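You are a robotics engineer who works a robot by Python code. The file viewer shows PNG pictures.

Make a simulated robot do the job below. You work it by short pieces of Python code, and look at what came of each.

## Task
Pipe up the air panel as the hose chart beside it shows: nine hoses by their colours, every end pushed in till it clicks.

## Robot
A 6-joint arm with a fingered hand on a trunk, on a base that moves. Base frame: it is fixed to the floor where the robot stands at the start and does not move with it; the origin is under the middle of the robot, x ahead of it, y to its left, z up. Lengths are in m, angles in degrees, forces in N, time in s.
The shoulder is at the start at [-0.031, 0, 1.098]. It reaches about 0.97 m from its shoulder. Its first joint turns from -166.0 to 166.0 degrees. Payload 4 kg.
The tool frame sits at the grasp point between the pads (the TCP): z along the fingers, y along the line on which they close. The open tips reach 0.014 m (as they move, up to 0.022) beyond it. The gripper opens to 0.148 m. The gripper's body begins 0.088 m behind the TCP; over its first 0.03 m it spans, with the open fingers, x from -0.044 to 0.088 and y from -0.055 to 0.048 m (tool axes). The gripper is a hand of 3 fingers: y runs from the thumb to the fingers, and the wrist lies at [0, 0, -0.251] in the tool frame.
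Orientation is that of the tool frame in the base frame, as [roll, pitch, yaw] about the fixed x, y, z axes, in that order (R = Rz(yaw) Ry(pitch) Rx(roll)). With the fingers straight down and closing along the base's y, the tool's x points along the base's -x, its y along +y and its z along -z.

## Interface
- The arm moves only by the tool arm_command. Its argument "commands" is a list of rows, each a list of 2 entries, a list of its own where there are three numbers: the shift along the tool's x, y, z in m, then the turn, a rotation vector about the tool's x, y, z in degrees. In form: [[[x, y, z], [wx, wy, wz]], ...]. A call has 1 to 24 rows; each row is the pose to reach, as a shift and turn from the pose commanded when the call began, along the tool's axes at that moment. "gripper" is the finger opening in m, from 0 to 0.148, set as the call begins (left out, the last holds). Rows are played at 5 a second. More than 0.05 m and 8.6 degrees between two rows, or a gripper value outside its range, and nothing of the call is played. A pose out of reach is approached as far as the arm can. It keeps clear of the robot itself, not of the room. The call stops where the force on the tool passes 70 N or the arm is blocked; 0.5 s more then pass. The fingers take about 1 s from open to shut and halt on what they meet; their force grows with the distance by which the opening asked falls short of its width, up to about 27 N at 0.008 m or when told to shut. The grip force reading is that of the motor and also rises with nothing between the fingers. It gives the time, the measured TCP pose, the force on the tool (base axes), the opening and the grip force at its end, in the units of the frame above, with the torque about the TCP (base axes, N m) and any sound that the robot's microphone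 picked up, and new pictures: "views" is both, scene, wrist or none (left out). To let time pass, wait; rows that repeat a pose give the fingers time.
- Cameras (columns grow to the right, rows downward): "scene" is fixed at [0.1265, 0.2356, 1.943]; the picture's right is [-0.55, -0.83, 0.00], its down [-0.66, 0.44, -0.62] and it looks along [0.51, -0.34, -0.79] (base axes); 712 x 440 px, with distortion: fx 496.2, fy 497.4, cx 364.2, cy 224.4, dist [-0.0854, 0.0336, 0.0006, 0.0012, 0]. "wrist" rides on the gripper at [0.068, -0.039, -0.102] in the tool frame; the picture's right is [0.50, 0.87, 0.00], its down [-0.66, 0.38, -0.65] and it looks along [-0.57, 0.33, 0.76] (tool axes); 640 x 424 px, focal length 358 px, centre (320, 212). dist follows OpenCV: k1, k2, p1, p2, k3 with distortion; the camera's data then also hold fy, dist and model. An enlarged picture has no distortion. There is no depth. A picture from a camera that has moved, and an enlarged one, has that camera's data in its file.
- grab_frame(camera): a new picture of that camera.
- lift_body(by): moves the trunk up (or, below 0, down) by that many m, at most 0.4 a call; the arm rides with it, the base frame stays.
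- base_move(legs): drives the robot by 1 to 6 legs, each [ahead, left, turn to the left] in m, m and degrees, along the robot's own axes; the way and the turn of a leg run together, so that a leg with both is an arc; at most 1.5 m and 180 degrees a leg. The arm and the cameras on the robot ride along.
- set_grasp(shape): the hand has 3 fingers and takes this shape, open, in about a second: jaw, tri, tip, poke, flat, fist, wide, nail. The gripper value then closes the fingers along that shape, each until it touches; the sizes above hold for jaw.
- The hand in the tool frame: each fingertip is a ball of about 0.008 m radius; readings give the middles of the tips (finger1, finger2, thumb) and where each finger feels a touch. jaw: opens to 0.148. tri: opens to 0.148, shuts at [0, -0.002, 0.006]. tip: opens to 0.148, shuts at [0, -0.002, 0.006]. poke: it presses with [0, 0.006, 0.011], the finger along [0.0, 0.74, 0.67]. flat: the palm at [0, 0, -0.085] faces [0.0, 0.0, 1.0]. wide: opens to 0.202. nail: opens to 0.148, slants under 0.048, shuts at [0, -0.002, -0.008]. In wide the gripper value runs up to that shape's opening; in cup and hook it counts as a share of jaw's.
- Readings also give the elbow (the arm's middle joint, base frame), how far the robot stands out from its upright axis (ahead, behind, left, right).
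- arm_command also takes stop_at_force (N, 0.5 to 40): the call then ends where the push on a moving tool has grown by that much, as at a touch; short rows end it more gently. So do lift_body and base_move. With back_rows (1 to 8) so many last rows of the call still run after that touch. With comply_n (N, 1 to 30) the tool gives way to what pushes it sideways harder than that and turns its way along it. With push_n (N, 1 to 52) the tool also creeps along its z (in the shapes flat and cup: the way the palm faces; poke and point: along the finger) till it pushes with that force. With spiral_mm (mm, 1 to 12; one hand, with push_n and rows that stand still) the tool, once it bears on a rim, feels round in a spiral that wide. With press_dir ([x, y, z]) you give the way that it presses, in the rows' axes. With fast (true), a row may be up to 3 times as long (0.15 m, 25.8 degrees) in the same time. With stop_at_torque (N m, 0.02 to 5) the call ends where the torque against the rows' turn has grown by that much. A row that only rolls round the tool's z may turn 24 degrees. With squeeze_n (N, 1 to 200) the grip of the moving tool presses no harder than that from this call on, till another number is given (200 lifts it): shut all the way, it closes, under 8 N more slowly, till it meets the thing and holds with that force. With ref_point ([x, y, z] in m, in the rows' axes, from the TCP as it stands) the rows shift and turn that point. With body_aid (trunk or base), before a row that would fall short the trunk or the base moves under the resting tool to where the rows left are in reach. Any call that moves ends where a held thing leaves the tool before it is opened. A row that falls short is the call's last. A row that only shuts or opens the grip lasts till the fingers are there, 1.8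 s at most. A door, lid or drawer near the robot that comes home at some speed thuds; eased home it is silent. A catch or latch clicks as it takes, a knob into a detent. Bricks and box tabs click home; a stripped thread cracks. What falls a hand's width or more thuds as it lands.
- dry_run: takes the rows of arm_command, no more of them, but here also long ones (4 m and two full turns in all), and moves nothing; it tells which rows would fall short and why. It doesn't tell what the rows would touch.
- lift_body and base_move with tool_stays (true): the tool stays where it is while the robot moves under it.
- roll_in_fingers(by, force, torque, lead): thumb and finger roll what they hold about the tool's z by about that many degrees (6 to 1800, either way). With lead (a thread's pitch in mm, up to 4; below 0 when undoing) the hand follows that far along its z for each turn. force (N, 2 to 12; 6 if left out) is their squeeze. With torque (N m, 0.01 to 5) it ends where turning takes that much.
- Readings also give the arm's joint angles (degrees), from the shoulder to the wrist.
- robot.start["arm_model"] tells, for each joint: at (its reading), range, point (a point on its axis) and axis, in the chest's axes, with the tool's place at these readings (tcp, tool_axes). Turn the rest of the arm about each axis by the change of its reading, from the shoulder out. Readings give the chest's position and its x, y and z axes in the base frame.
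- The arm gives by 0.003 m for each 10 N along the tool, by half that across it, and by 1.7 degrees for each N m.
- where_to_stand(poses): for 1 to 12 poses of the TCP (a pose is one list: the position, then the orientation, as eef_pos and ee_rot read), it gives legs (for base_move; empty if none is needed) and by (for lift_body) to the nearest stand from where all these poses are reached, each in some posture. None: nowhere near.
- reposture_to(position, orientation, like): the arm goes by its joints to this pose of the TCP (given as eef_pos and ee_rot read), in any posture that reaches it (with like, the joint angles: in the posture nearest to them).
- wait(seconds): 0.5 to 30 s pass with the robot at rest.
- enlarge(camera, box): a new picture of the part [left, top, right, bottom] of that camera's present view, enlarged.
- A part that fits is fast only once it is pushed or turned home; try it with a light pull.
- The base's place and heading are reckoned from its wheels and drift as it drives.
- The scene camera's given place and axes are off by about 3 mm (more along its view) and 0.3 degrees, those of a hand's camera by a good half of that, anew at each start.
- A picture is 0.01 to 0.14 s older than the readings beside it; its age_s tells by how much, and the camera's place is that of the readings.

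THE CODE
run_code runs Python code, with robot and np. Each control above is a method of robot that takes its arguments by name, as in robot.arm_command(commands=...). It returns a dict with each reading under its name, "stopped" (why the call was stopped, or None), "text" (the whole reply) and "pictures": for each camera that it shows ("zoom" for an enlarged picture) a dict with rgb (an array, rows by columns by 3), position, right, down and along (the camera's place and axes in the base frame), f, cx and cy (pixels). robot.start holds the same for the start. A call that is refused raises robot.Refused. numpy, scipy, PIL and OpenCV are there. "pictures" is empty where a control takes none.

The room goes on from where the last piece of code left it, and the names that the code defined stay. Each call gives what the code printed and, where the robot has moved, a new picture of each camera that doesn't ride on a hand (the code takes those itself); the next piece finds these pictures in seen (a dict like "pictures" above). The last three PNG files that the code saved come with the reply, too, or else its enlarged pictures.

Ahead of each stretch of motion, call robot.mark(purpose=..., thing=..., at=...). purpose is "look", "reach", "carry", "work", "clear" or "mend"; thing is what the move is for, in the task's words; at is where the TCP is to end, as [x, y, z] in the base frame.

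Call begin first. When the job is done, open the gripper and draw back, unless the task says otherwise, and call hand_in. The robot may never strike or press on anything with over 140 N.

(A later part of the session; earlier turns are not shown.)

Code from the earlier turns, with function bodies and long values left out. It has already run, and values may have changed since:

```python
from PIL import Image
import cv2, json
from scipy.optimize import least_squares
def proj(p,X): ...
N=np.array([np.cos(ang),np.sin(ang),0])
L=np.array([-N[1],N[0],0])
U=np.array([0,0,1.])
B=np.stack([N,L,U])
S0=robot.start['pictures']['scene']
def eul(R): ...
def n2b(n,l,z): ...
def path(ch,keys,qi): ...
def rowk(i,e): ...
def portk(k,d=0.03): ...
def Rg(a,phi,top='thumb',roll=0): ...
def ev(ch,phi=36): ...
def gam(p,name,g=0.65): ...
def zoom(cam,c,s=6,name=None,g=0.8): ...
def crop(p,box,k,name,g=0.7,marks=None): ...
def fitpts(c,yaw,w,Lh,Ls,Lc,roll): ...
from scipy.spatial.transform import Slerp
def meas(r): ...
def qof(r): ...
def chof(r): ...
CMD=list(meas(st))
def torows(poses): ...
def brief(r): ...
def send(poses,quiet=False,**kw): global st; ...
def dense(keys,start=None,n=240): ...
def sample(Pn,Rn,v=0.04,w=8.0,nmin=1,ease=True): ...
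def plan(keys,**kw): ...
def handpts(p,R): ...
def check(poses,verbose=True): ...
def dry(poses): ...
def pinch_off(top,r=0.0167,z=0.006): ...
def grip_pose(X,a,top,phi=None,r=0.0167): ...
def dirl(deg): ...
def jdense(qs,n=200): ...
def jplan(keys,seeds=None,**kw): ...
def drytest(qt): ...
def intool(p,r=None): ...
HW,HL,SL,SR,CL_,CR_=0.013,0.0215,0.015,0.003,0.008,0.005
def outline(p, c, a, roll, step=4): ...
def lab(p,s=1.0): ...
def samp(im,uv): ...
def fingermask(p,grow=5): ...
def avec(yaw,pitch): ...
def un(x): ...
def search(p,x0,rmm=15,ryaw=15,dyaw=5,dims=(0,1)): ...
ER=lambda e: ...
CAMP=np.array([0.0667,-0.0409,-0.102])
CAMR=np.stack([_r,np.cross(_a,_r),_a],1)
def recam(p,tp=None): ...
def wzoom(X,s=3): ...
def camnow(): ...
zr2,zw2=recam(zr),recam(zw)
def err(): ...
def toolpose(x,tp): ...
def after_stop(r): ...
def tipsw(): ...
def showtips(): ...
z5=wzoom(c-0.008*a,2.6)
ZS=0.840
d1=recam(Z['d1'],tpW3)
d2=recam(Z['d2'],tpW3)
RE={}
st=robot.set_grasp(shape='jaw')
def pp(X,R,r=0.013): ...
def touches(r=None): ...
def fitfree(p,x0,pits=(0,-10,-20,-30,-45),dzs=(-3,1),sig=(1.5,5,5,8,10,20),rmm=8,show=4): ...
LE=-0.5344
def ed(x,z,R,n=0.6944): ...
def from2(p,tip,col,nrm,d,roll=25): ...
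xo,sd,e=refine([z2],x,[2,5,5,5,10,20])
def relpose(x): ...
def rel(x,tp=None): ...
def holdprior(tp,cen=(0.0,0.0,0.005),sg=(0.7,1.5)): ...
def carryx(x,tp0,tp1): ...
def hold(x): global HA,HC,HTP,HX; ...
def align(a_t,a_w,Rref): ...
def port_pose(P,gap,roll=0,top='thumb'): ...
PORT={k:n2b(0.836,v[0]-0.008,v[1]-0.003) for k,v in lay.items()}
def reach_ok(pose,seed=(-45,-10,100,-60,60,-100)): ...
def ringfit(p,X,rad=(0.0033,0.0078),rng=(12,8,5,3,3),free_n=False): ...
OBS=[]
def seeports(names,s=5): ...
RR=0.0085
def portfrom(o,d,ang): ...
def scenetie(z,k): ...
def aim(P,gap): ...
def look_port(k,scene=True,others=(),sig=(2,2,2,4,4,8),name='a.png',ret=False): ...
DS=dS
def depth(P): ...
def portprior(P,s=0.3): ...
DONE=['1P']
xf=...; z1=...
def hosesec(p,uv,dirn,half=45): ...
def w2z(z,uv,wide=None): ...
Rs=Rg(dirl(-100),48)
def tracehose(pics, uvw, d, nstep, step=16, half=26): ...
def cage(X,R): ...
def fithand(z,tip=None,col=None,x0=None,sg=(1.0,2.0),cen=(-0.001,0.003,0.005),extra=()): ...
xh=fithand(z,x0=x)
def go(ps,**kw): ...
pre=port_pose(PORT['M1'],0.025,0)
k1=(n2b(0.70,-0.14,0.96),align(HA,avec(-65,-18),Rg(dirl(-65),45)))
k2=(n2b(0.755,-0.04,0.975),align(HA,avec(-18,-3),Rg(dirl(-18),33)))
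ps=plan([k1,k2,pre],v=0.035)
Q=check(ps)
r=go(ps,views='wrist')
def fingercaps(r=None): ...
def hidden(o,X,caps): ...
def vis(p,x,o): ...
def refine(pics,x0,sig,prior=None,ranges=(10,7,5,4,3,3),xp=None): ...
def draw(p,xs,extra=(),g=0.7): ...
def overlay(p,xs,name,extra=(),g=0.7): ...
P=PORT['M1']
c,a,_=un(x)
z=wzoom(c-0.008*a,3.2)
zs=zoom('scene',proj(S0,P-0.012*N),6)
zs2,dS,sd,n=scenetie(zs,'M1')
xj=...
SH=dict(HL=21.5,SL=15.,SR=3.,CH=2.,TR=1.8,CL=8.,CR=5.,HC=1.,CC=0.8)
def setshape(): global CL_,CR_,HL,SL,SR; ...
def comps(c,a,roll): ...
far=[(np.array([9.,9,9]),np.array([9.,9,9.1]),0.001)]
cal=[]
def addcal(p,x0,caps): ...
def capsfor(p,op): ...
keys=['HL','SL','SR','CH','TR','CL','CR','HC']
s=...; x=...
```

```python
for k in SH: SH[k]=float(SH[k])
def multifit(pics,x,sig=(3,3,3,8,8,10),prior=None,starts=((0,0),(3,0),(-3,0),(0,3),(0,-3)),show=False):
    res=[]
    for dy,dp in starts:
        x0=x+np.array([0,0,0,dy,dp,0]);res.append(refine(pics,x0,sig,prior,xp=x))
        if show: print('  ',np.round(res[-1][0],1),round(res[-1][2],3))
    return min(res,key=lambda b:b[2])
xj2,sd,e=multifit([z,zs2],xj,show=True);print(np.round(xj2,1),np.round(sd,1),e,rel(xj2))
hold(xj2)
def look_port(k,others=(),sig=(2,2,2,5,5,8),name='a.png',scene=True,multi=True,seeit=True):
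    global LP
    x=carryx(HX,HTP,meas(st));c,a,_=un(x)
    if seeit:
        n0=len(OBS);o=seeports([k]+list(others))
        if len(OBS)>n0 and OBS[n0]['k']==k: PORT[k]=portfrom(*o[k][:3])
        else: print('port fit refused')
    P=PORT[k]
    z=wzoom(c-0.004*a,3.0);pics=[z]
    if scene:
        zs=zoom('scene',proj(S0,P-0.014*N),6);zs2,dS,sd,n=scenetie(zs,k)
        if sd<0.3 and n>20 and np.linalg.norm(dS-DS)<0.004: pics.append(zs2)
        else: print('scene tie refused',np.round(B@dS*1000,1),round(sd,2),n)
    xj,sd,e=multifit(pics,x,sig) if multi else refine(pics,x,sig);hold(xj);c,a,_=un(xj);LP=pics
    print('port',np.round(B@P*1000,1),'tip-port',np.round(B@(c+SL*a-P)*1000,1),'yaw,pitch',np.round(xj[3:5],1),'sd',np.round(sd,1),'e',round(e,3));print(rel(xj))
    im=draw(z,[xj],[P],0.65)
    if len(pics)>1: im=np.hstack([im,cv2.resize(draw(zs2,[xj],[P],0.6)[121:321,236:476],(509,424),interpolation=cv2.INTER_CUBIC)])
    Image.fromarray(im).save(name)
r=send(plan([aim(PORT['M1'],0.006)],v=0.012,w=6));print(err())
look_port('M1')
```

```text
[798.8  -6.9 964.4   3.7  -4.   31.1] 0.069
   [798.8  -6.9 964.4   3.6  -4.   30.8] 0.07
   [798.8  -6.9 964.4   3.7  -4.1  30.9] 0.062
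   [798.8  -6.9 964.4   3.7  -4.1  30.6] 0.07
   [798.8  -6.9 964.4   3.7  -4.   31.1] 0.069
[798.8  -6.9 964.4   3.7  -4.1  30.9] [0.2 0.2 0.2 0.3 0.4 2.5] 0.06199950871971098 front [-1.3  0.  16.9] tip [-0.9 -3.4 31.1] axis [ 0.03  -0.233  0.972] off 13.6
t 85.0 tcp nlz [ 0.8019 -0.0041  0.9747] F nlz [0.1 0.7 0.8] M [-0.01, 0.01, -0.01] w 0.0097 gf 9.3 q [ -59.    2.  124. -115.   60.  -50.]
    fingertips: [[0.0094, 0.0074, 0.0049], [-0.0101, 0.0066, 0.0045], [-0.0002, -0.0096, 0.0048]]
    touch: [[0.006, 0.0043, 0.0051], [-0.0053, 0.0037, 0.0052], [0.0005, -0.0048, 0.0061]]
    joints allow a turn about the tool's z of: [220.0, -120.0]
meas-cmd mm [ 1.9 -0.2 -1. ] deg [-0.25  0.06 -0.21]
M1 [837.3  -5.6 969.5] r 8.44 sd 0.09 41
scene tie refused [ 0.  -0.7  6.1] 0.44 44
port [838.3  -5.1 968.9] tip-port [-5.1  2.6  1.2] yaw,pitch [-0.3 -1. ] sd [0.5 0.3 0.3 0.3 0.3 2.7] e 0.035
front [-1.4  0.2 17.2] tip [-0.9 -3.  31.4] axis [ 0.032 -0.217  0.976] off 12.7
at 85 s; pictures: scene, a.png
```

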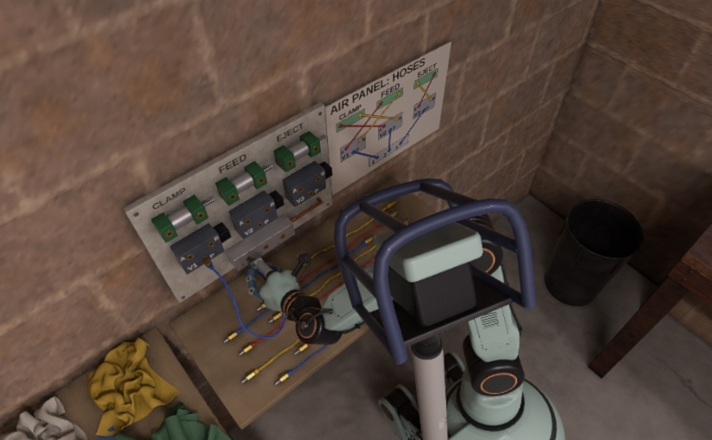

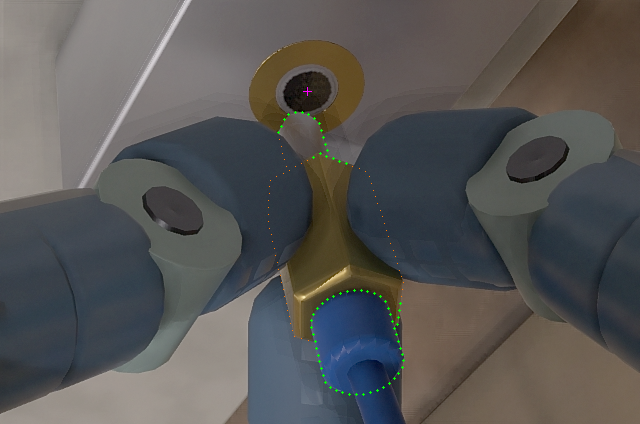

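```python
for o in OBS: print(o['k'],np.round(B@(o['given'][0]-o['tcp'][0]-o['tcp'][1]@CAMP)*1000,1),end='; ')
print()
P=PORT['M1'];p0,Rr=aim(P,0.0)
robot.mark(purpose='work',thing='blue hose into manifold 1',at=(p0+0.0145*N).tolist())
r=send([(p0+d/1000*N,Rr) for d in (-4,-2.5,-1,1,3,5)],stop_at_force=6);print('tip',depth(P),err())
z=wzoom(P-0.012*N,3.0);gam(z,'a.png',0.65)
```

```text
1A [-1.  -0.9 -2. ]; 1B [-1.  -0.9 -2. ]; 1P [-1.  -0.9 -2. ]; 1P [-1.7 -1.8 -1.1]; 2B [-1.9 -1.1  1.1]; 2P [-1.9 -1.1  1.1]; M1 [-1.9 -1.1  1.1]; M2 [-1.9 -1.1  1.1]; M3 [-1.9 -1.1  1.1]; FR [-1.9 -1.1  1.1]; M1 [ 0.3 -1.  -1.1]; M2 [ 0.3 -1.  -1.1]; M1 [-0.3 -1.6 -1.3]; 
t 86.5 tcp nlz [ 0.8105 -0.0072  0.972 ] F nlz [-2.4 -1.   1.2] M [-0.01, -0.02, -0.01] w 0.0097 gf 10.2 q [ -58.    3.  123. -117.   60.  -49.]
    fingertips: [[0.0094, 0.0074, 0.0049], [-0.0101, 0.0066, 0.0045], [-0.0002, -0.0096, 0.0048]]
    touch: [[0.0068, 0.004, 0.0045], [-0.0058, 0.0041, 0.0045], [0.0005, -0.0052, 0.0062]]
    joints allow a turn about the tool's z of: [220.0, -120.0]
tip [ 3.5 -0.5 -1. ] meas-cmd mm [ 0.4 -0.5 -1.9] deg [-0.22  0.27 -0.46]
at 87 s; pictures: scene, a.png
```

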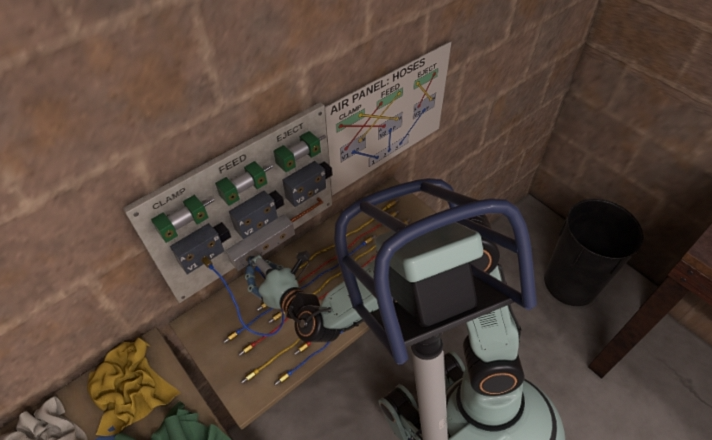

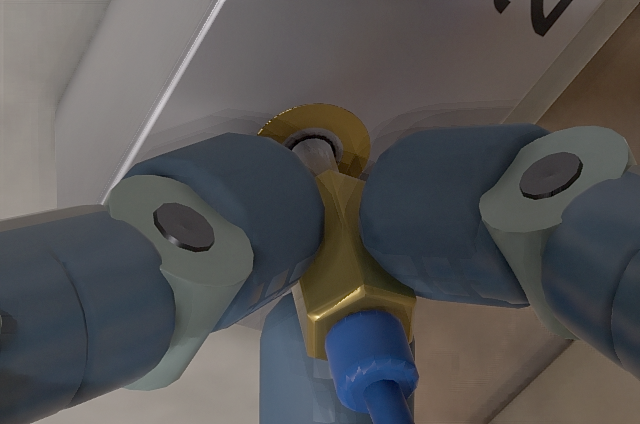

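```python
p0,Rr=CMD[0]+0.0007*U,CMD[1].copy()
r=send([(p0+d/1000*N,Rr) for d in (1,3,5,7,9,11,13,15,17,19)],stop_at_force=22,squeeze_n=20,gripper=0.0);print('tip',depth(P),err())
z=wzoom(P-0.012*N,3.0);gam(z,'a.png',0.65)
```

```text
t 89.1 tcp nlz [ 0.8209 -0.0065  0.974 ] F nlz [-19.6   1.2   0.7] M [0.0, -0.06, 0.02] w 0.0111 gf 20.1 q [ -56.    4.  122. -118.   58.  -49.]
    fingertips: [[0.0099, 0.0064, 0.0038], [-0.0101, 0.0066, 0.0045], [-0.0009, -0.0082, 0.0043]]
    touch: [[0.0062, 0.0045, 0.0034], [-0.0051, 0.004, 0.0043], [0.0023, -0.0064, 0.0069]]
    joints allow a turn about the tool's z of: [220.0, -120.0]
    heard: snap
tip [14.   0.3  1. ] meas-cmd mm [-8.1  0.2 -0.6] deg [-0.22  0.17 -0.36]
at 89 s; pictures: scene, a.png
```

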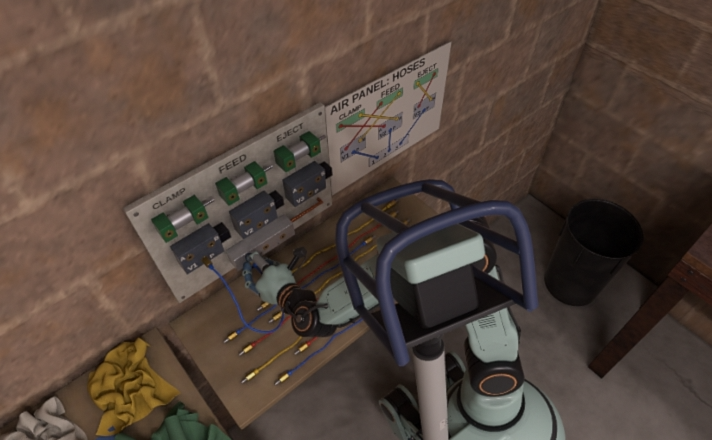

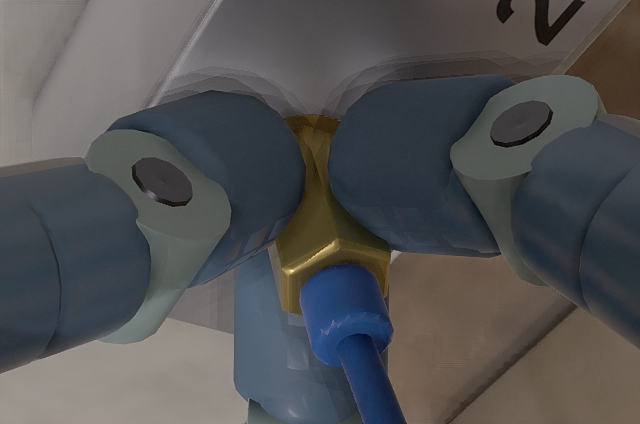

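```python
def pulltest(P,d=0.0035):
    t,R=meas(st);pb=CMD[0]-N*((CMD[0]-t)@N)
    r=send([(pb+0.002*N,CMD[1]),(pb-d*N,CMD[1]),(pb-d*N,CMD[1])],stop_at_force=35);print('tip',depth(P));return r
robot.mark(purpose='work',thing='light pull on the blue hose',at=meas(st)[0].tolist())
pulltest(P);DONE.append('M1')
def wdir():
    R=meas(st)[1];w=-R[:,1]-N*(-R[:,1]@N);return w/np.linalg.norm(w)
k1=(CMD[0]-0.022*N+0.018*wdir(),CMD[1])
k2=(n2b(0.74,-0.10,1.04),Rg(dirl(-30),36))
k3=(n2b(0.66,-0.22,1.0),Rg(dirl(-72),44))
ps=[tuple(CMD)]+plan([k1,k2,k3],v=0.035);check(ps)
robot.mark(purpose='clear',thing='blue hose, second end',at=k3[0].tolist())
r=go(ps,gripper=0.026,views='wrist')
Wp=recam(r['pictures']['wrist']);gam(Wp,'w.png',0.7)
zs=zoom('scene',(260,300),3,'b.png',0.7)
```

```text
t 89.9 tcp nlz [ 0.8219 -0.0064  0.9714] F nlz [5.2 0.9 0.2] M [0.01, -0.01, 0.02] w 0.0102 gf 19.7 q [ -57.    4.  122. -118.   58.  -49.]
    fingertips: [[0.0101, 0.0053, 0.0049], [-0.0097, 0.0054, 0.0045], [-0.0001, -0.0105, 0.0047]]
    touch: [[0.0062, 0.0037, 0.0045], [-0.0056, 0.0044, 0.0044], [-0.0007, -0.0057, 0.0062]]
    joints allow a turn about the tool's z of: [220.0, -120.0]
tip [14.9  0.3 -1.6]
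rows 14 qend [-54.  -7. 108. -50.  98. -54.] margin [98. 77. 24. 46. 17. 96.] min|J6| 58 max step [ 4.  4.  4. 12.  5.  7.] err 0.0 body max n 0.742 min z 0.947
t 94.3 tcp nlz [ 0.6593 -0.2163  0.9975] F nlz [0.8 0.4 0.1] M [0.03, 0.02, -0.01] w 0.0266 gf 0.0 q [-54.  -7. 108. -49.  98. -54.]
    fingertips: [[0.0171, 0.0099, 0.0059], [-0.0176, 0.0107, 0.0063], [-0.0006, -0.0211, 0.0066]]
    joints allow a turn about the tool's z of: [220.0, -110.0]
at 94 s; pictures: scene, w.png, b.png
```

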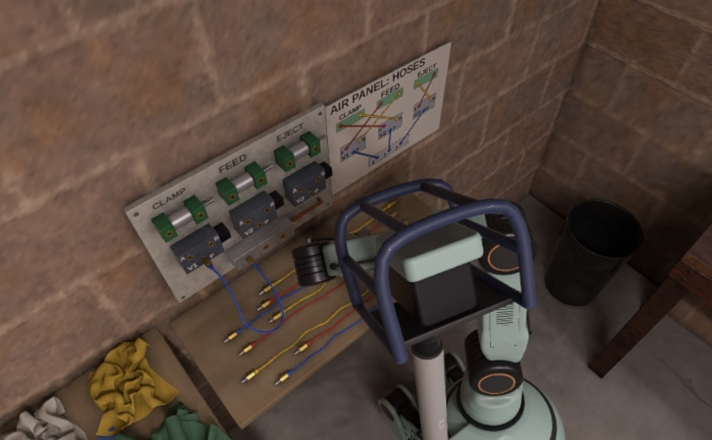

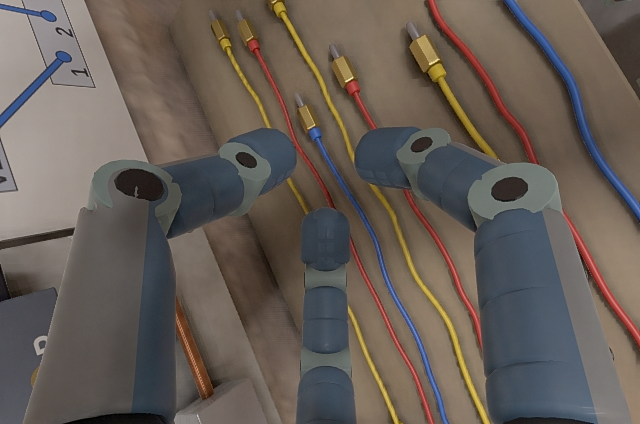

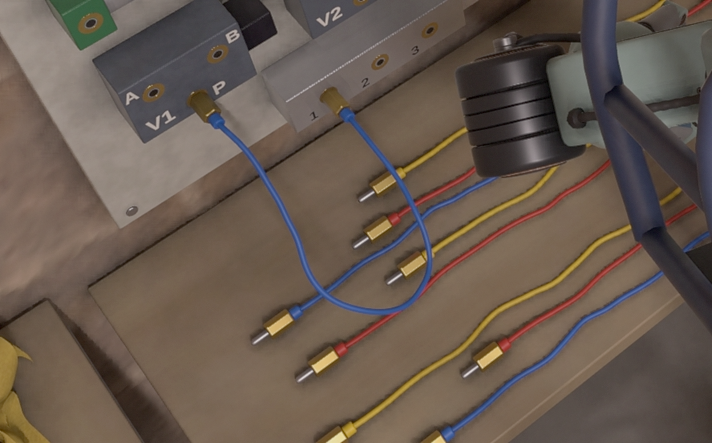

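```python
ZF=846.5
def offs(k=0.5): return k*(meas(st)[0]-CMD[0])
def first_look(n_,l_,yaw=-90,hy=-90,via=(),phi=48,what='hose'):
    global xf,Rs
    c=n2b(n_/1000,l_/1000,ZF/1000);a=dirl(yaw);Rs=Rg(dirl(hy),phi)
    pg,_=pp(c-0.040*a+0.004*U,Rs)
    look=(pg-0.03*Rs[:,2]+0.004*U,Rs)
    ps=plan(list(via)+[look],v=0.038);check(ps)
    robot.mark(purpose='reach',thing=what,at=pg.tolist())
    r=go(ps,gripper=0.012,views='wrist')
    if r is None: return
    print(err());Wp=recam(r['pictures']['wrist']);gam(Wp,'w.png',0.7)
    z1=wzoom(c-0.010*a,3);sc,x=search(z1,[n_,l_,ZF,yaw,0,30],12,12,3)
    res=[refine([z1],[*x[:5],ro],[5,5,.01,10,.01,10]) for ro in(0,15,30,45)];xf,sd,e=min(res,key=lambda b:b[2]);print(round(sc,1),np.round(xf,1),round(e,3))
    overlay(z1,[xf],'a.png',tipsw())
first_look(594,-360,what='blue hose, first end')
```

```text
rows 6 qend [-40. -11. 129. -43.  83. -38.] margin [110.  73.  18. 115.  16. 118.] min|J6| 83 max step [3. 1. 4. 2. 3. 4.] err 0.0 body max n 0.682 min z 0.919
t 96.0 tcp nlz [ 0.5913 -0.3004  0.8855] F nlz [-0.3  0.2  0.4] M [0.0, 0.0, 0.03] w 0.0115 gf 0.1 q [-41. -11. 129. -42.  84. -37.]
    fingertips: [[0.0127, 0.0075, 0.0059], [-0.0114, 0.0059, 0.006], [0.0009, -0.0135, 0.0067]]
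    joints allow a turn about the tool's z of: [210.0, -130.0]
meas-cmd mm [-2.7  0.4 -0.1] deg [-0.2   0.   -0.04]
11.4 [ 592.2 -361.5  846.5  -90.3   -0.    30.1] 0.024
at 96 s; pictures: scene, w.png, a.png
```

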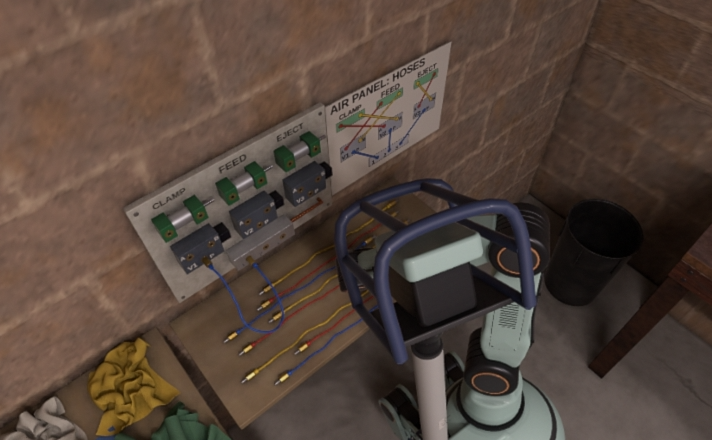

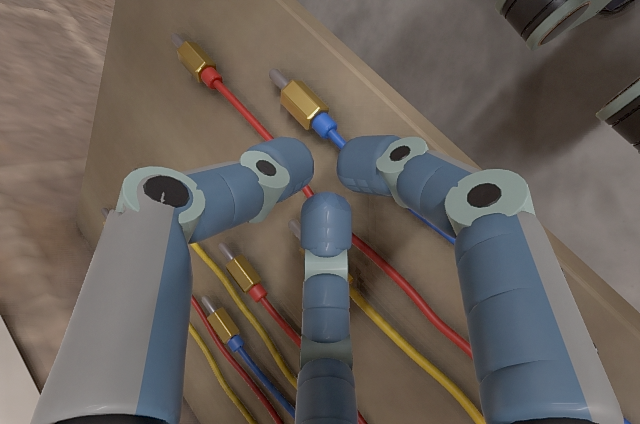

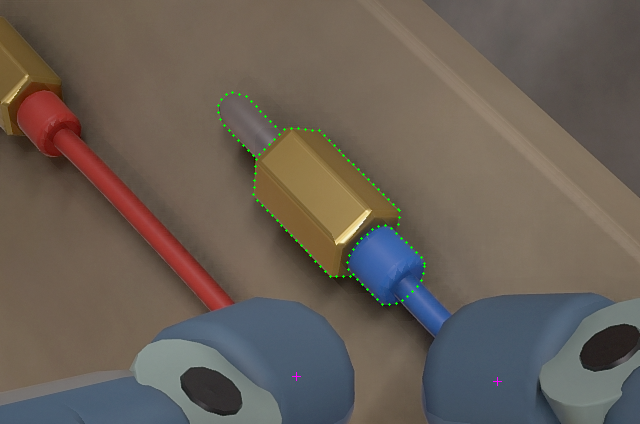

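```python
CORNER=[(-14,9.6,48),(-6,9.0,53),(0,7.8,58),(5,5.3,64),(9.5,0.5,71),(14,-5.5,78),(18.5,-11,82),(22.5,-15,85)]
def push_edge(n_e,mid=(),what='hose',hy_e=-90):
    global xo,NE
    NE=n_e;c,a,_=un(xf);off=offs(0.4)+0.0003*U
    X0=c-0.043*a;X0[2]=0.8503;X1=c-0.026*a;X1[2]=0.8503
    def P_(X,R): p,R=pp(X,R,0.0131);return (p-off,R)
    ps=plan([P_(X0+0.008*U-0.004*a,Rs),P_(X0,Rs)],v=0.02,ease=False)+[P_(X1,Rs)]
    cor=[P_(n2b(n_e,LE-x/1000,ZS+z/1000),Rg(dirl(hy_e),ph)) for x,z,ph in CORNER]
    ps+=sample(*dense([P_(n2b(n_,l_,0.8503),Rg(dirl(hy),48)) for n_,l_,hy in mid]+[cor[0]],start=ps[-1]),v=0.022)+cor[1:]
    check(ps)
    robot.mark(purpose='carry',thing=what+': slide it over the shelf edge',at=ps[-1][0].tolist())
    r=go(ps,gripper=0.0095)
    if r is None: return
    showtips();print(err())
    z=wzoom(n2b(n_e,-0.565,0.822),2.4);gam(z,'b.png',0.65);return z
z2=push_edge(0.588,mid=[(0.587,-0.42,-90)],what='blue hose, first end')
```

```text
rows 20 qend [  40.   -4.  119.    7.   52. -140.] margin [123.  67.   9. 109.  31.  32.] min|J6| 42 max step [ 6.  3.  3. 13.  4. 15.] err 0.0 body max n 0.649 min z 0.891
t 100.6 tcp nlz [ 0.5855 -0.5612  0.8327] F nlz [-0.4 -0.5  0.9] M [0.01, -0.04, -0.03] w 0.009 gf 0.1 q [  40.   -5.  119.    6.   52. -140.]
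    fingertips: [[0.0102, 0.0074, 0.0059], [-0.0118, 0.0078, 0.0071], [-0.0003, -0.0129, 0.0064]]
    joints allow a turn about the tool's z of: [310.0, -30.0]
tips nlz mm [[575.3, -554.4, 826.2], [597.3, -554.1, 824.8], [585.8, -574.6, 827.5]]
meas-cmd mm [-3.6  1.9  1.4] deg [-0.3   0.3   0.07]
at 101 s; pictures: scene, b.png
```

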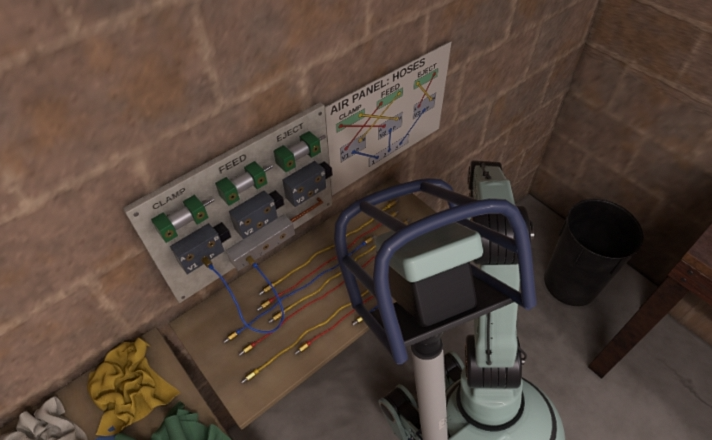

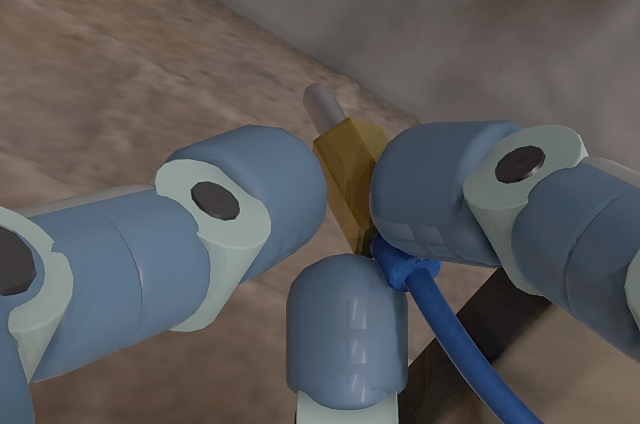

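```python
def fit2(z,tip,col,nrm,d,sig=(3,5,5,8,10,10),prior=None):
    x,ln=from2(z,tip,col,nrm,d)
    res=[refine([z],[*x[:5],ro],sig,prior) for ro in(0,15,30,45)];x,sd,e=min(res,key=lambda b:b[2])
    c,a,_=un(x);print(np.round(x,1),np.round(sd,1),round(e,3),'len',round(ln,4));relpose(x);return x
xo=fit2(z2,(315,95),(415,278),N,0.587);overlay(z2,[xo],'a.png',tipsw(),0.65)
c,a,_=un(xo);print('s20',(B@(c-0.02*a)-[0,LE,ZS])*1000)
```

```text
[ 587.2 -563.2  798.1  -93.3  -58.2   28. ] [1.  0.4 2.1 1.5 0.9 3.6] 0.021 len 0.0476
tips (s,side,up) mm [[28.2, -12.4, 7.9], [27.9, 9.5, 5.8], [19.0, -0.7, 25.2]]
s20 [587.82   -18.3026 -24.9084]
at 101 s; pictures: a.png
```

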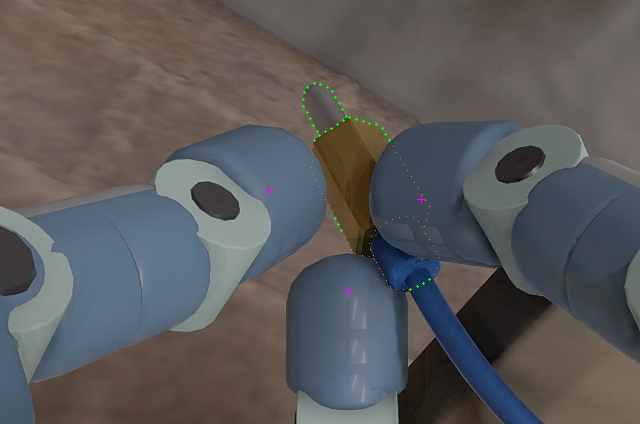

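```python
p,R=pp(n2b(0.587,LE-0.0215,ZS-0.0185),Rg(-L,88),0.0185)
robot.mark(purpose='reach',thing='blue hose, first end',at=p.tolist())
off=offs(0.5)
r=send(plan([(p-off,R)],v=0.004,ease=False),gripper=0.021);showtips();print(err())
z2=wzoom(n2b(0.587,-0.56,0.818),2.4)
def gridfit(z,xs,sig=(3,5,5,8,10,10),prior=None,top=4):
    im=lab(z,1.5);sc=[]
    for x in xs:
        o=outline(z,*un(x),8);v=vis(z,x,o);n=o[:,4:6];q=o[:,6:8];k=o[:,0]
        g=np.minimum(np.linalg.norm(samp(im,q+3.5*n)-samp(im,q-3.5*n),axis=1),10);ins=samp(im,q-5*n)
        ch=np.hypot(ins[:,1],ins[:,2])/(ins[:,0]+11)
        g=g*np.where(k==1,np.clip((ins[:,2]/(ins[:,0]+11)-0.55)/0.2,0,1),np.where(k==0,np.clip((0.45-ch)/0.2,0,1),np.clip((ch-0.6)/0.2,0,1)))
        sc.append(((g-3)*v).sum()/len(g))
    res=[]
    for i in np.argsort(sc)[::-1][:top]:
        for ro in(0,30): 
            x,sd,e=refine([z],[*xs[i][:5],ro],sig,prior);res.append((x,sd,e))
    x,sd,e=min(res,key=lambda b:b[2]);print('grid',round(max(sc),2),np.round(x,1),np.round(sd,1),round(e,3));return x
def fit_hanging(z):
    xs=[]
    for pit in range(-65,-24,8):
        a=avec(-90,pit)
        for xx in np.arange(14,31,2.):
            for zz in np.arange(-30,-9,2.):
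                c=n2b(NE,LE-xx/1000,ZS+zz/1000)+0.02*a;xs.append(np.r_[B@c*1000,-90,pit,15])
    x=gridfit(z,xs);relpose(x);c,a,_=un(x);print('s20 (n,x,z)',np.round((B@(c-0.02*a)-[0,LE,ZS])*[1000,-1000,1000],1));overlay(z,[x],'a.png',tipsw(),0.65);return x
import time;t0=time.time();xo=fit_hanging(z2);print(time.time()-t0)
```

```text
t 101.5 tcp nlz [ 0.586  -0.5646  0.8277] F nlz [ 0.5 -0.3 -0.1] M [-0.02, -0.01, 0.0] w 0.0193 gf 0.1 q [  42.   -3.  117.    9.   54. -143.]
    fingertips: [[0.0155, 0.009, 0.0057], [-0.0155, 0.0089, 0.006], [-0.0001, -0.0178, 0.0061]]
    joints allow a turn about the tool's z of: [310.0, -30.0]
tips nlz mm [[570.5, -555.8, 821.7], [601.5, -555.9, 821.3], [586.0, -582.6, 822.3]]
meas-cmd mm [-2.8  1.3  0.6] deg [-0.2   0.2  -0.14]
grid 2.7 [ 589.  -576.8  805.9  -87.5  -43.5    1.8] [0.3 0.2 0.6 0.6 0.6 1.4] 0.036
tips (s,side,up) mm [[26.7, -17.6, -3.6], [25.3, 13.4, -2.8], [7.2, -3.2, 15.7]]
s20 (n,x,z) [588.4  27.9 -20.3]
14.998474836349487
at 102 s; pictures: scene, a.png
```

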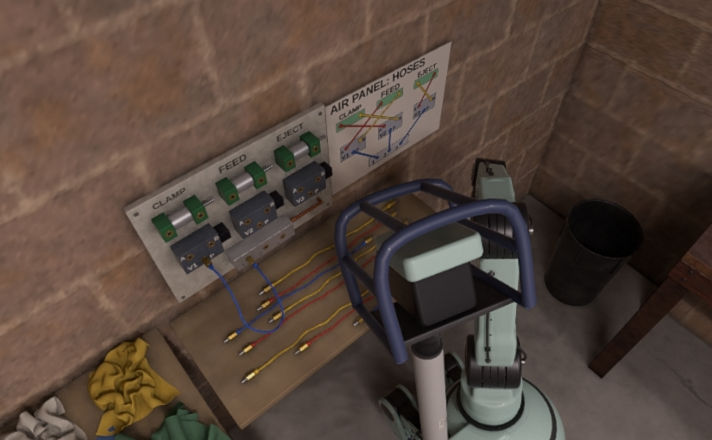

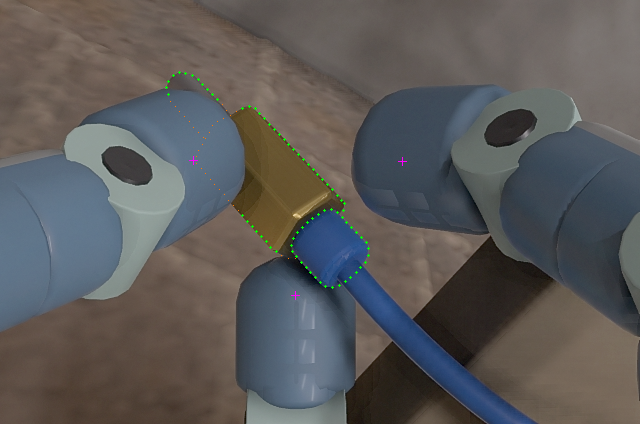

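```python
r=send([(CMD[0]-0.0035*U-0.0015*L+0.001*N,CMD[1]),(CMD[0]-0.007*U-0.003*L+0.002*N,CMD[1])],quiet=True)
def fit_held(x0=None,show='a.png',extra=()):
    t,R=meas(st);T=[np.array(v) for v in st['touch'] if v is not None] if st.get('touch') else []
    z=wzoom(t+0.012*R[:,2],2.6);xs=[]
    for s in np.arange(8,36,2.):
        for ay in (-0.6,-0.5,-0.4,-0.3,-0.2,-0.1):
            for ax in (-0.12,0,0.12):
                a=np.array([ax,ay,np.sqrt(1-ax*ax-ay*ay)]);c=t+R@(np.array([-0.001,0.002,0.005])+s/1000*a);ab=B@R@a
                xs.append(np.r_[B@c*1000,np.degrees(np.arctan2(ab[1],ab[0])),np.degrees(np.arcsin(ab[2])),15])
    x=gridfit(z,xs,(4,5,5,12,12,10),holdprior((t,R),(-0.001,0.002,0.005),(1.5,2.5)));print(rel(x));hold(x);overlay(z,[x],show,tipsw(),0.65);return x
r=send([tuple(CMD)]*2,gripper=0.0,squeeze_n=10)
robot.mark(purpose='carry',thing='blue hose, first end to V2 P',at=(PORT['2P']-0.03*N).tolist())
r=send(plan([(CMD[0]+0.025*U-0.002*L,CMD[1]),(CMD[0]+0.07*U+0.025*N,Rg(-L,80))],v=0.025))
xh=fit_held()
```

```text
t 104.0 tcp nlz [ 0.5874 -0.5687  0.821 ] F nlz [-0.1 -0.5  0. ] M [-0.01, 0.0, 0.01] w 0.0116 gf 9.8 q [  42.   -2.  118.   10.   53. -143.]
    mean force: [-0.05, 0.09, -0.24]
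    fingertips: [[0.0136, 0.0061, 0.0063], [-0.0101, 0.0036, 0.0044], [0.0002, -0.0091, 0.0038]]
    touch: [[0.0091, 0.0057, 0.0064], [-0.0037, 0.0028, 0.0051], [0.0008, -0.0033, 0.0063]]
    joints allow a turn about the tool's z of: [310.0, -30.0]
t 105.5 tcp nlz [ 0.6129 -0.5695  0.8908] F nlz [-0.7 -0.8 -0.2] M [-0.03, 0.0, 0.04] w 0.0102 gf 9.6 q [  37.   -7.  111.    1.   58. -132.]
    fingertips: [[0.0136, 0.0061, 0.0063], [-0.0092, 0.0042, 0.0047], [0.0002, -0.0091, 0.0038]]
    touch: [[0.0089, 0.0056, 0.0068], [-0.0034, 0.0046, 0.0052], [0.0021, -0.0035, 0.0072]]
    joints allow a turn about the tool's z of: [300.0, -40.0]
grid 0.5 [ 612.  -577.   873.  -102.1  -53.2   33.1] [0.5 0.2 1.1 0.9 0.9 6.1] 0.197
front [ 0.9 -4.3 18.8] tip [  2.7 -10.6  31.8] axis [ 0.125 -0.436  0.891] off 27.0
at 106 s; pictures: scene, a.png
```

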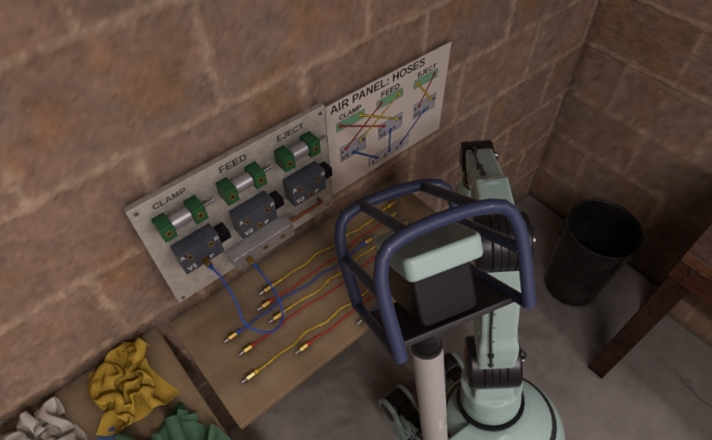

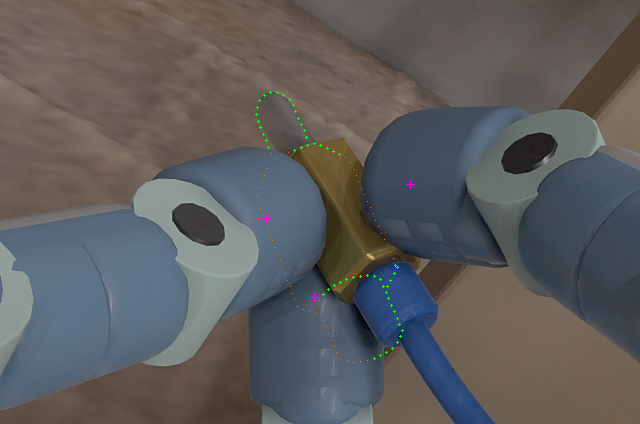

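```python
def touchcen():
    T=st.get('touch')
    if not T or any(v is None for v in T): return np.array([0,0.001,0.005])
    T=np.array(T);A=2*(T[1:,:2]-T[0,:2]);b=(T[1:,:2]**2).sum(1)-(T[0,:2]**2).sum();c=np.linalg.solve(A,b)
    F=np.array(st['fingertips']);A=2*(F[1:,:2]-F[0,:2]);b=(F[1:,:2]**2).sum(1)-(F[0,:2]**2).sum();c2=np.linalg.solve(A,b)
    return np.r_[0.5*(c+c2),0.005]
def fit_held(show='a.png'):
    t,R=meas(st);cen=touchcen()+[-0.0008,0.0005,0];print('centre',cen)
    z=wzoom(t+0.012*R[:,2],2.6);xs=[]
    for s in np.arange(8,36,2.):
        for ay in (-0.66,-0.58,-0.5,-0.4,-0.3,-0.2,-0.1):
            for ax in (-0.14,0,0.14):
              for dd in (-0.0012,0.0012):
                a=np.array([ax,ay,np.sqrt(1-ax*ax-ay*ay)]);c=t+R@(cen+dd*CAMR[:,0]+s/1000*a);ab=B@R@a
                xs.append(np.r_[B@c*1000,np.degrees(np.arctan2(ab[1],ab[0])),np.degrees(np.arcsin(ab[2])),15])
    x=gridfit(z,xs,(4,5,5,12,12,10),holdprior((t,R),cen,(1.5,2.5)));print(rel(x));hold(x);overlay(z,[x],show,tipsw(),0.65);return x
xh=fit_held()
```

```text
centre [0.0019 0.0032 0.005 ]
grid 1.64 [ 611.1 -575.9  871.9  -93.5  -47.5    3.4] [0.3 0.1 0.6 0.6 0.6 3.2] 0.063
front [ 1.7 -3.  19.8] tip [  2.3 -10.7  32.1] axis [ 0.041 -0.534  0.844] off 32.4
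at 106 s; pictures: a.png
```

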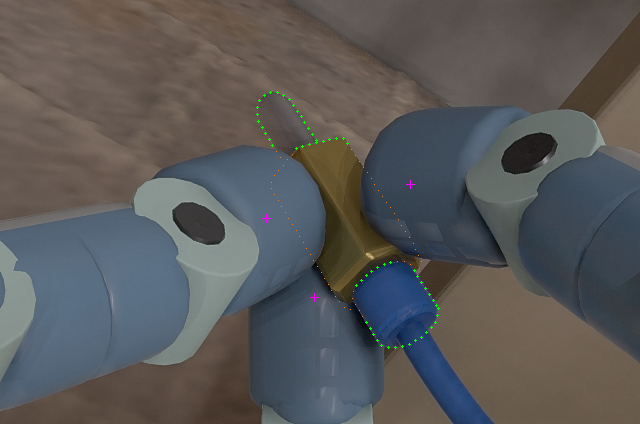

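```python
def carry_first(k,roll=0,keys=None,gap=0.025,others=(),what=''):
    pre=port_pose(PORT[k],gap,roll)
    ps=plan(keys+[pre],v=0.042);Q=check(ps)
    # test the whole way with longer rows
    t=robot.dry_run(commands=torows(ps[len(ps)%2^1::2] if len(ps)>24 else ps))['text'].split('\n')[0]
    if not t.startswith('every'): print('NOT SENT',t);print(np.round(Q[::2]));return
    robot.mark(purpose='carry',thing=what,at=port_pose(PORT[k],-0.014,roll)[0].tolist())
    r=send(ps,views='wrist');print(err())
    Wp=recam(r['pictures']['wrist']);overlay(Wp,[],'w.png',list(PORT.values()),0.7)
    look_port(k,others=others,sig=(3,3,3,8,8,10))
keys=[(n2b(0.69,-0.53,1.08),Rg(dirl(-80),60)),(n2b(0.715,-0.47,1.235),Rg(dirl(-62),45)),(n2b(0.745,-0.25,1.19),Rg(dirl(-24),38))]
carry_first('2P',0,keys,others=['2B'],what='blue hose, first end to V2 P')
```

```text
rows 22 qend [-58. -13. 111. -72.  49. -98.] margin [106.  60.  36.  92.  31.  40.] min|J6| 49 max step [9. 3. 5. 5. 5. 4.] err 0.0 body max n 0.733 min z 0.984
t 110.6 tcp nlz [ 0.7846 -0.0534  1.0616] F nlz [-0.1  0.1 -0.2] M [-0.01, -0.02, 0.02] w 0.0095 gf 10.0 q [-58. -12. 110. -72.  50. -98.]
    fingertips: [[0.0135, 0.007, 0.0062], [-0.0092, 0.0042, 0.0047], [0.0002, -0.0091, 0.0038]]
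    touch: [[0.0084, 0.0069, 0.0068], [-0.005, 0.0052, 0.0053], [0.0021, -0.004, 0.0071]]
    joints allow a turn about the tool's z of: [270.0, -70.0]
meas-cmd mm [ 4.9  0.7 -1.4] deg [-0.05  0.19 -0.36]
2P [ 837.7  -54.4 1055.9] r 8.52 sd 0.05 48
2B [ 837.7  -80.5 1088.1] r 8.52 sd 0.03 33
port [ 837.4  -54.6 1056.2] tip-port [-18.9  -0.1  -4.8] yaw,pitch [-3.3 -0.9] sd [0.3 0.2 0.3 0.3 0.5 2.2] e 0.059
front [ 1.1 -1.9 21.6] tip [ 2.5 -9.5 33.9] axis [ 0.092 -0.522  0.848] off 32.0
at 111 s; pictures: scene, w.png, a.png
```

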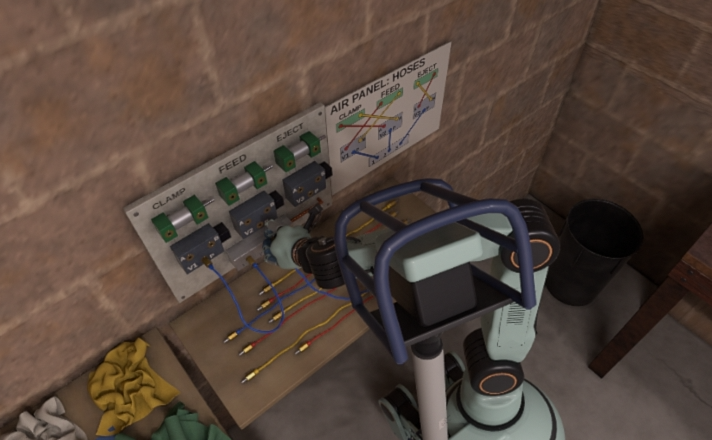

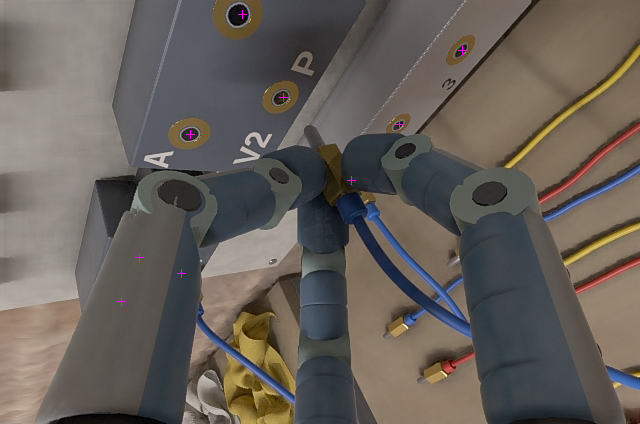

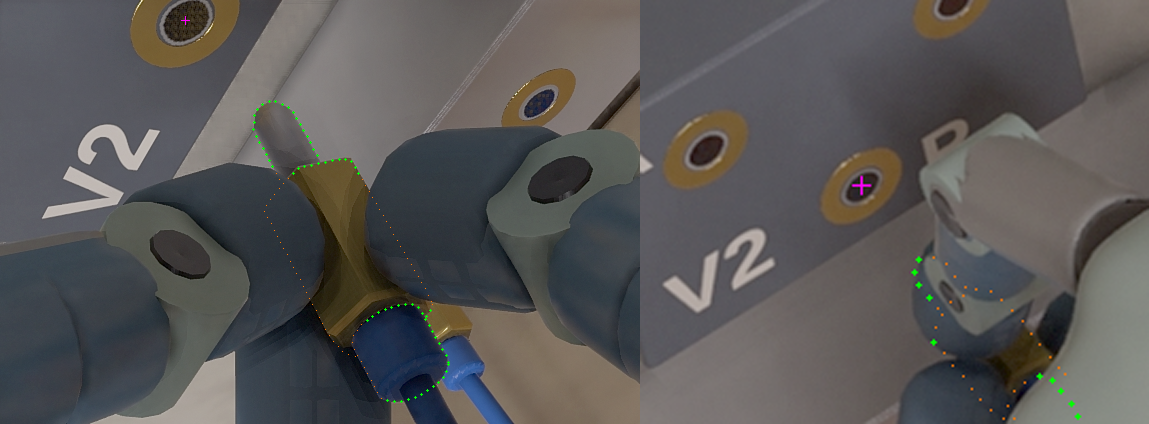

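```python
def sample(Pn,Rn,v=0.04,w=8.0,nmin=1,ease=True):
    c=np.maximum(np.linalg.norm(np.diff(Pn,axis=0),axis=1)/v,np.degrees((Rn[:-1].inv()*Rn[1:]).magnitude())/w)+1e-9
    s=np.r_[0,np.cumsum(c)];tot=s[-1]
    if ease and tot>2.2:
        n=int(np.ceil(tot-1.35))+3;wts=np.ones(n);wts[0]=0.5;wts[-2]=0.6;wts[-1]=0.25
    elif ease and tot>0.9:
        n=int(np.ceil(tot-0.4))+1;wts=np.ones(n);wts[-1]=0.4
    else:
        n=max(int(np.ceil(tot)),nmin);wts=np.ones(n)
    ss=np.minimum(np.cumsum(wts)/wts.sum()*tot,tot);sl=Slerp(s,Rn)
    return [(np.array([np.interp(x,s,Pn[:,j]) for j in range(3)]),sl(x).as_matrix()) for x in ss]
def aim(P,gap,keep=1.0):
    t,R=meas(st);R2=align(HA,N,R);p2=P-gap*N-R2@(HC+SL*HA)
    return (p2-keep*(t-CMD[0]),R2@R.T@CMD[1])
def near_port(k,gap=0.006):
    r=send(plan([aim(PORT[k],gap,0.35)],v=0.010,w=6),quiet=True);print(err(),'w',st['gripper_width'],'gf',st['grasp_force'],'F',st['ft_force'])
    look_port(k,scene=False)
look_port('2P',scene=False,seeit=False,sig=(3,3,3,8,8,10))
near_port('2P')
```

```text
port [ 837.4  -54.6 1056.2] tip-port [-18.9  -0.1  -4.8] yaw,pitch [-3.4 -0.7] sd [0.4 0.3 0.5 0.4 0.6 2.3] e 0.047
front [ 1.1 -1.9 21.7] tip [ 2.4 -9.5 34. ] axis [ 0.094 -0.524  0.847] off 32.2
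meas-cmd mm [1.3 0.8 0.2] deg [ 0.08  0.24 -0.4 ] w 0.0105 gf 9.8 F [0.2, 0.0, -0.4]
2P [ 837.4  -54.1 1055.6] r 8.62 sd 0.06 43
port [ 836.   -55.1 1057. ] tip-port [-4.9  1.   0.6] yaw,pitch [-0.5  1.5] sd [0.4 0.3 0.4 0.4 0.6 2.2] e 0.051
front [ 1.1 -2.3 21.5] tip [  2.6 -10.3  33.7] axis [ 0.103 -0.546  0.832] off 33.7
at 112 s; pictures: scene, a.png
```

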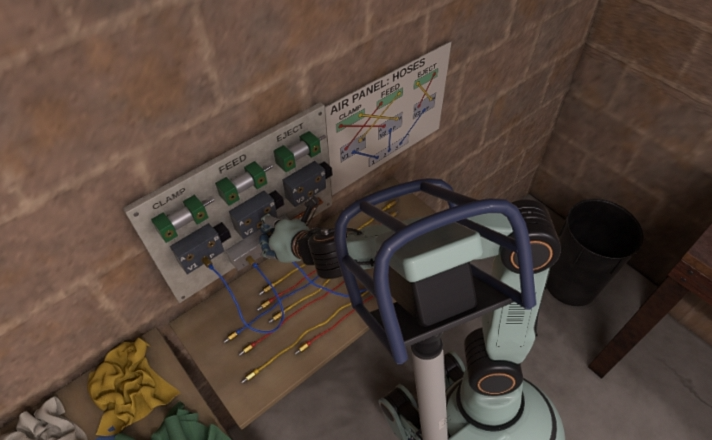

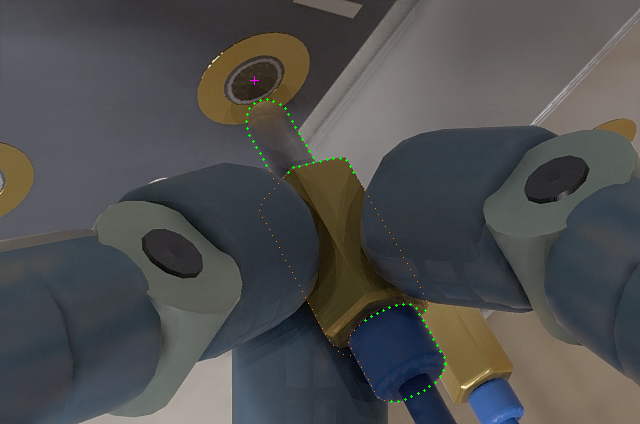

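```python
NP=0.8377
def portfrom(o,d,ang):
    a=o+d*RR/ang;b=o+d*(NP-o@N)/(d@N);return 0.3*a+0.7*b
def enter(k,what=''):
    P=PORT[k];p0,Rr=aim(P,0.0);d0=depth(P)[0]
    robot.mark(purpose='work',thing=what,at=(p0+0.0145*N).tolist())
    r=send([(p0+d/1000*N,Rr) for d in (min(d0+1.5,-3),-2,-0.5,1.2,3,5)],stop_at_force=5,quiet=True);d=depth(P)
    print('entered: tip',d,'F',np.round(B@np.array(r['ft_force']),1),r['stopped']);return d[0]>2.5 and not r['stopped']
def pushhome(k,sq=20,extra=0):
    P=PORT[k];d=depth(P);p0,Rr=CMD[0]-0.6*(d[1]*L+d[2]*U)/1000,CMD[1].copy()
    tot=14.3-d[0]+7.5+extra
    r=send([(p0+x/1000*N,Rr) for x in np.linspace(1.5,tot,9)],stop_at_force=24,squeeze_n=sq,gripper=0.0);print('tip',depth(P))
    return 'snap' in r['text']
def pulltest(k,d=0.003):
    P=PORT[k];t,R=meas(st);pb=CMD[0]-N*((CMD[0]-t)@N)
    robot.mark(purpose='work',thing='light pull to check the end',at=t.tolist())
    r=send([(pb+0.002*N,CMD[1]),(pb-d*N,CMD[1]),(pb-d*N,CMD[1])],quiet=True)
    print('pull: F',np.round(B@np.array(r.get('mean force',r['ft_force'])),1),'tip',depth(P),r.get('heard'))
    z=wzoom(P-0.012*N,3.0);gam(z,'a.png',0.65)
def insert(k,what=''):
    if not enter(k,what):
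        z=wzoom(PORT[k]-0.012*N,3.0);gam(z,'a.png',0.65);return False
    if pushhome(k):
        pulltest(k);DONE.append(k);return True
    z=wzoom(PORT[k]-0.012*N,3.0);gam(z,'a.png',0.65);return False
PORT['2P']=0.3*PORT['2P']+0.7*n2b(0.8377,-0.0539,1.0553)
insert('2P','blue hose into V2 P')
```

```text
entered: tip [ 3.6 -0.2 -1. ] F [-1.9  0.2 -0.2] None
t 115.7 tcp nlz [ 0.8202 -0.056   1.0658] F nlz [-11.6   2.7   0.9] M [0.02, 0.05, -0.02] w 0.0109 gf 20.3 q [ -50.  -10.  106.  -65.   40. -109.]
    fingertips: [[0.0115, 0.0079, 0.0048], [-0.0092, 0.0048, 0.0051], [0.0001, -0.0066, 0.0033]]
    touch: [[0.0076, 0.0081, 0.0054], [-0.0055, 0.0062, 0.0053], [0.0016, -0.0021, 0.0063]]
    joints allow a turn about the tool's z of: [280.0, -60.0]
    heard: snap
tip [16.9 -0.7  0. ]
pull: F [2.8 2.1 0.9] tip [15.5  0.1 -0.9] None
at 117 s; pictures: scene, a.png
```

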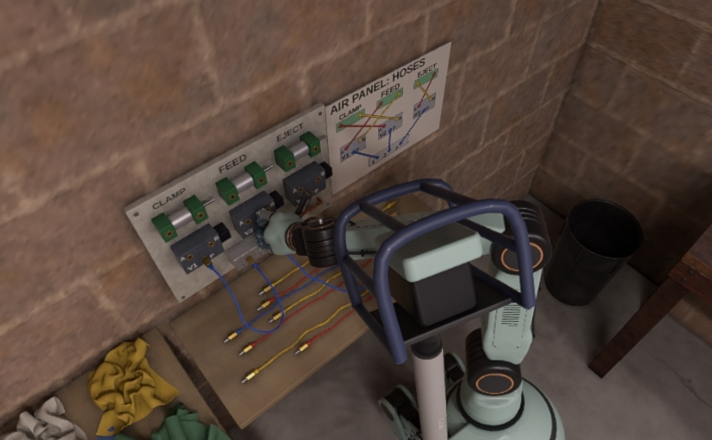

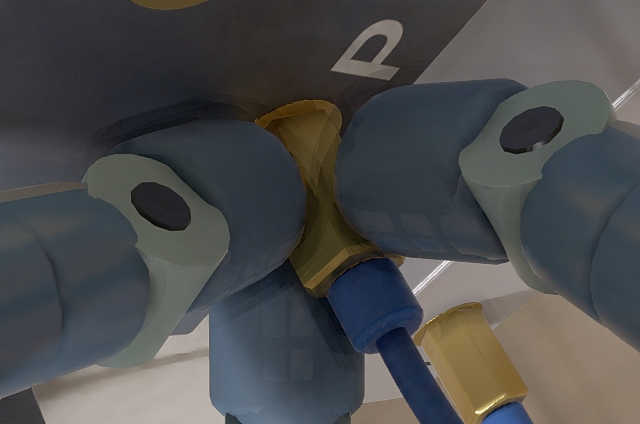

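```python
def leave(keys,what,purpose='clear',grip=0.03,up=0.022,back=0.018):
    k1=(CMD[0]-back*N+up*wdir(),CMD[1])
    ps=[tuple(CMD)]+plan([k1]+keys,v=0.036);check(ps)
    t=robot.dry_run(commands=torows(ps[len(ps)%2^1::2] if len(ps)>24 else ps))['text'].split('\n')[0]
    if not t.startswith('every'): print('NOT SENT',t);return
    robot.mark(purpose='clear',thing=what,at=ps[3][0].tolist())
    r=send(ps,gripper=grip,squeeze_n=1.5,views='wrist');print(err())
    global Wp
    Wp=recam(r['pictures']['wrist']);gam(Wp,'w.png',0.7);return r
Rs=Rg(dirl(-100),48)
leave([(n2b(0.735,-0.14,1.06),Rg(dirl(-50),46)),(n2b(0.68,-0.225,0.915),Rs)],'blue hose: let go and reach for its second end')
```

```text
rows 18 qend [-41.   6. 101. -37.  96. -37.] margin [102.  70.  40.  97.  15.  63.] min|J6| 40 max step [5. 2. 3. 3. 8. 6.] err 0.0 body max n 0.773 min z 0.948
t 121.5 tcp nlz [ 0.6799 -0.2244  0.9134] F nlz [-0.6 -0.  -0.3] M [-0.03, -0.01, 0.0] w 0.0304 gf 0.1 q [-41.   6. 101. -37.  96. -36.]
    fingertips: [[0.0196, 0.012, 0.0052], [-0.0199, 0.0127, 0.0057], [0.0004, -0.0227, 0.0059]]
    joints allow a turn about the tool's z of: [200.0, -130.0]
meas-cmd mm [-0.1  0.6 -1.6] deg [ 0.05  0.3  -0.34]
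at 121 s; pictures: scene, w.png
```

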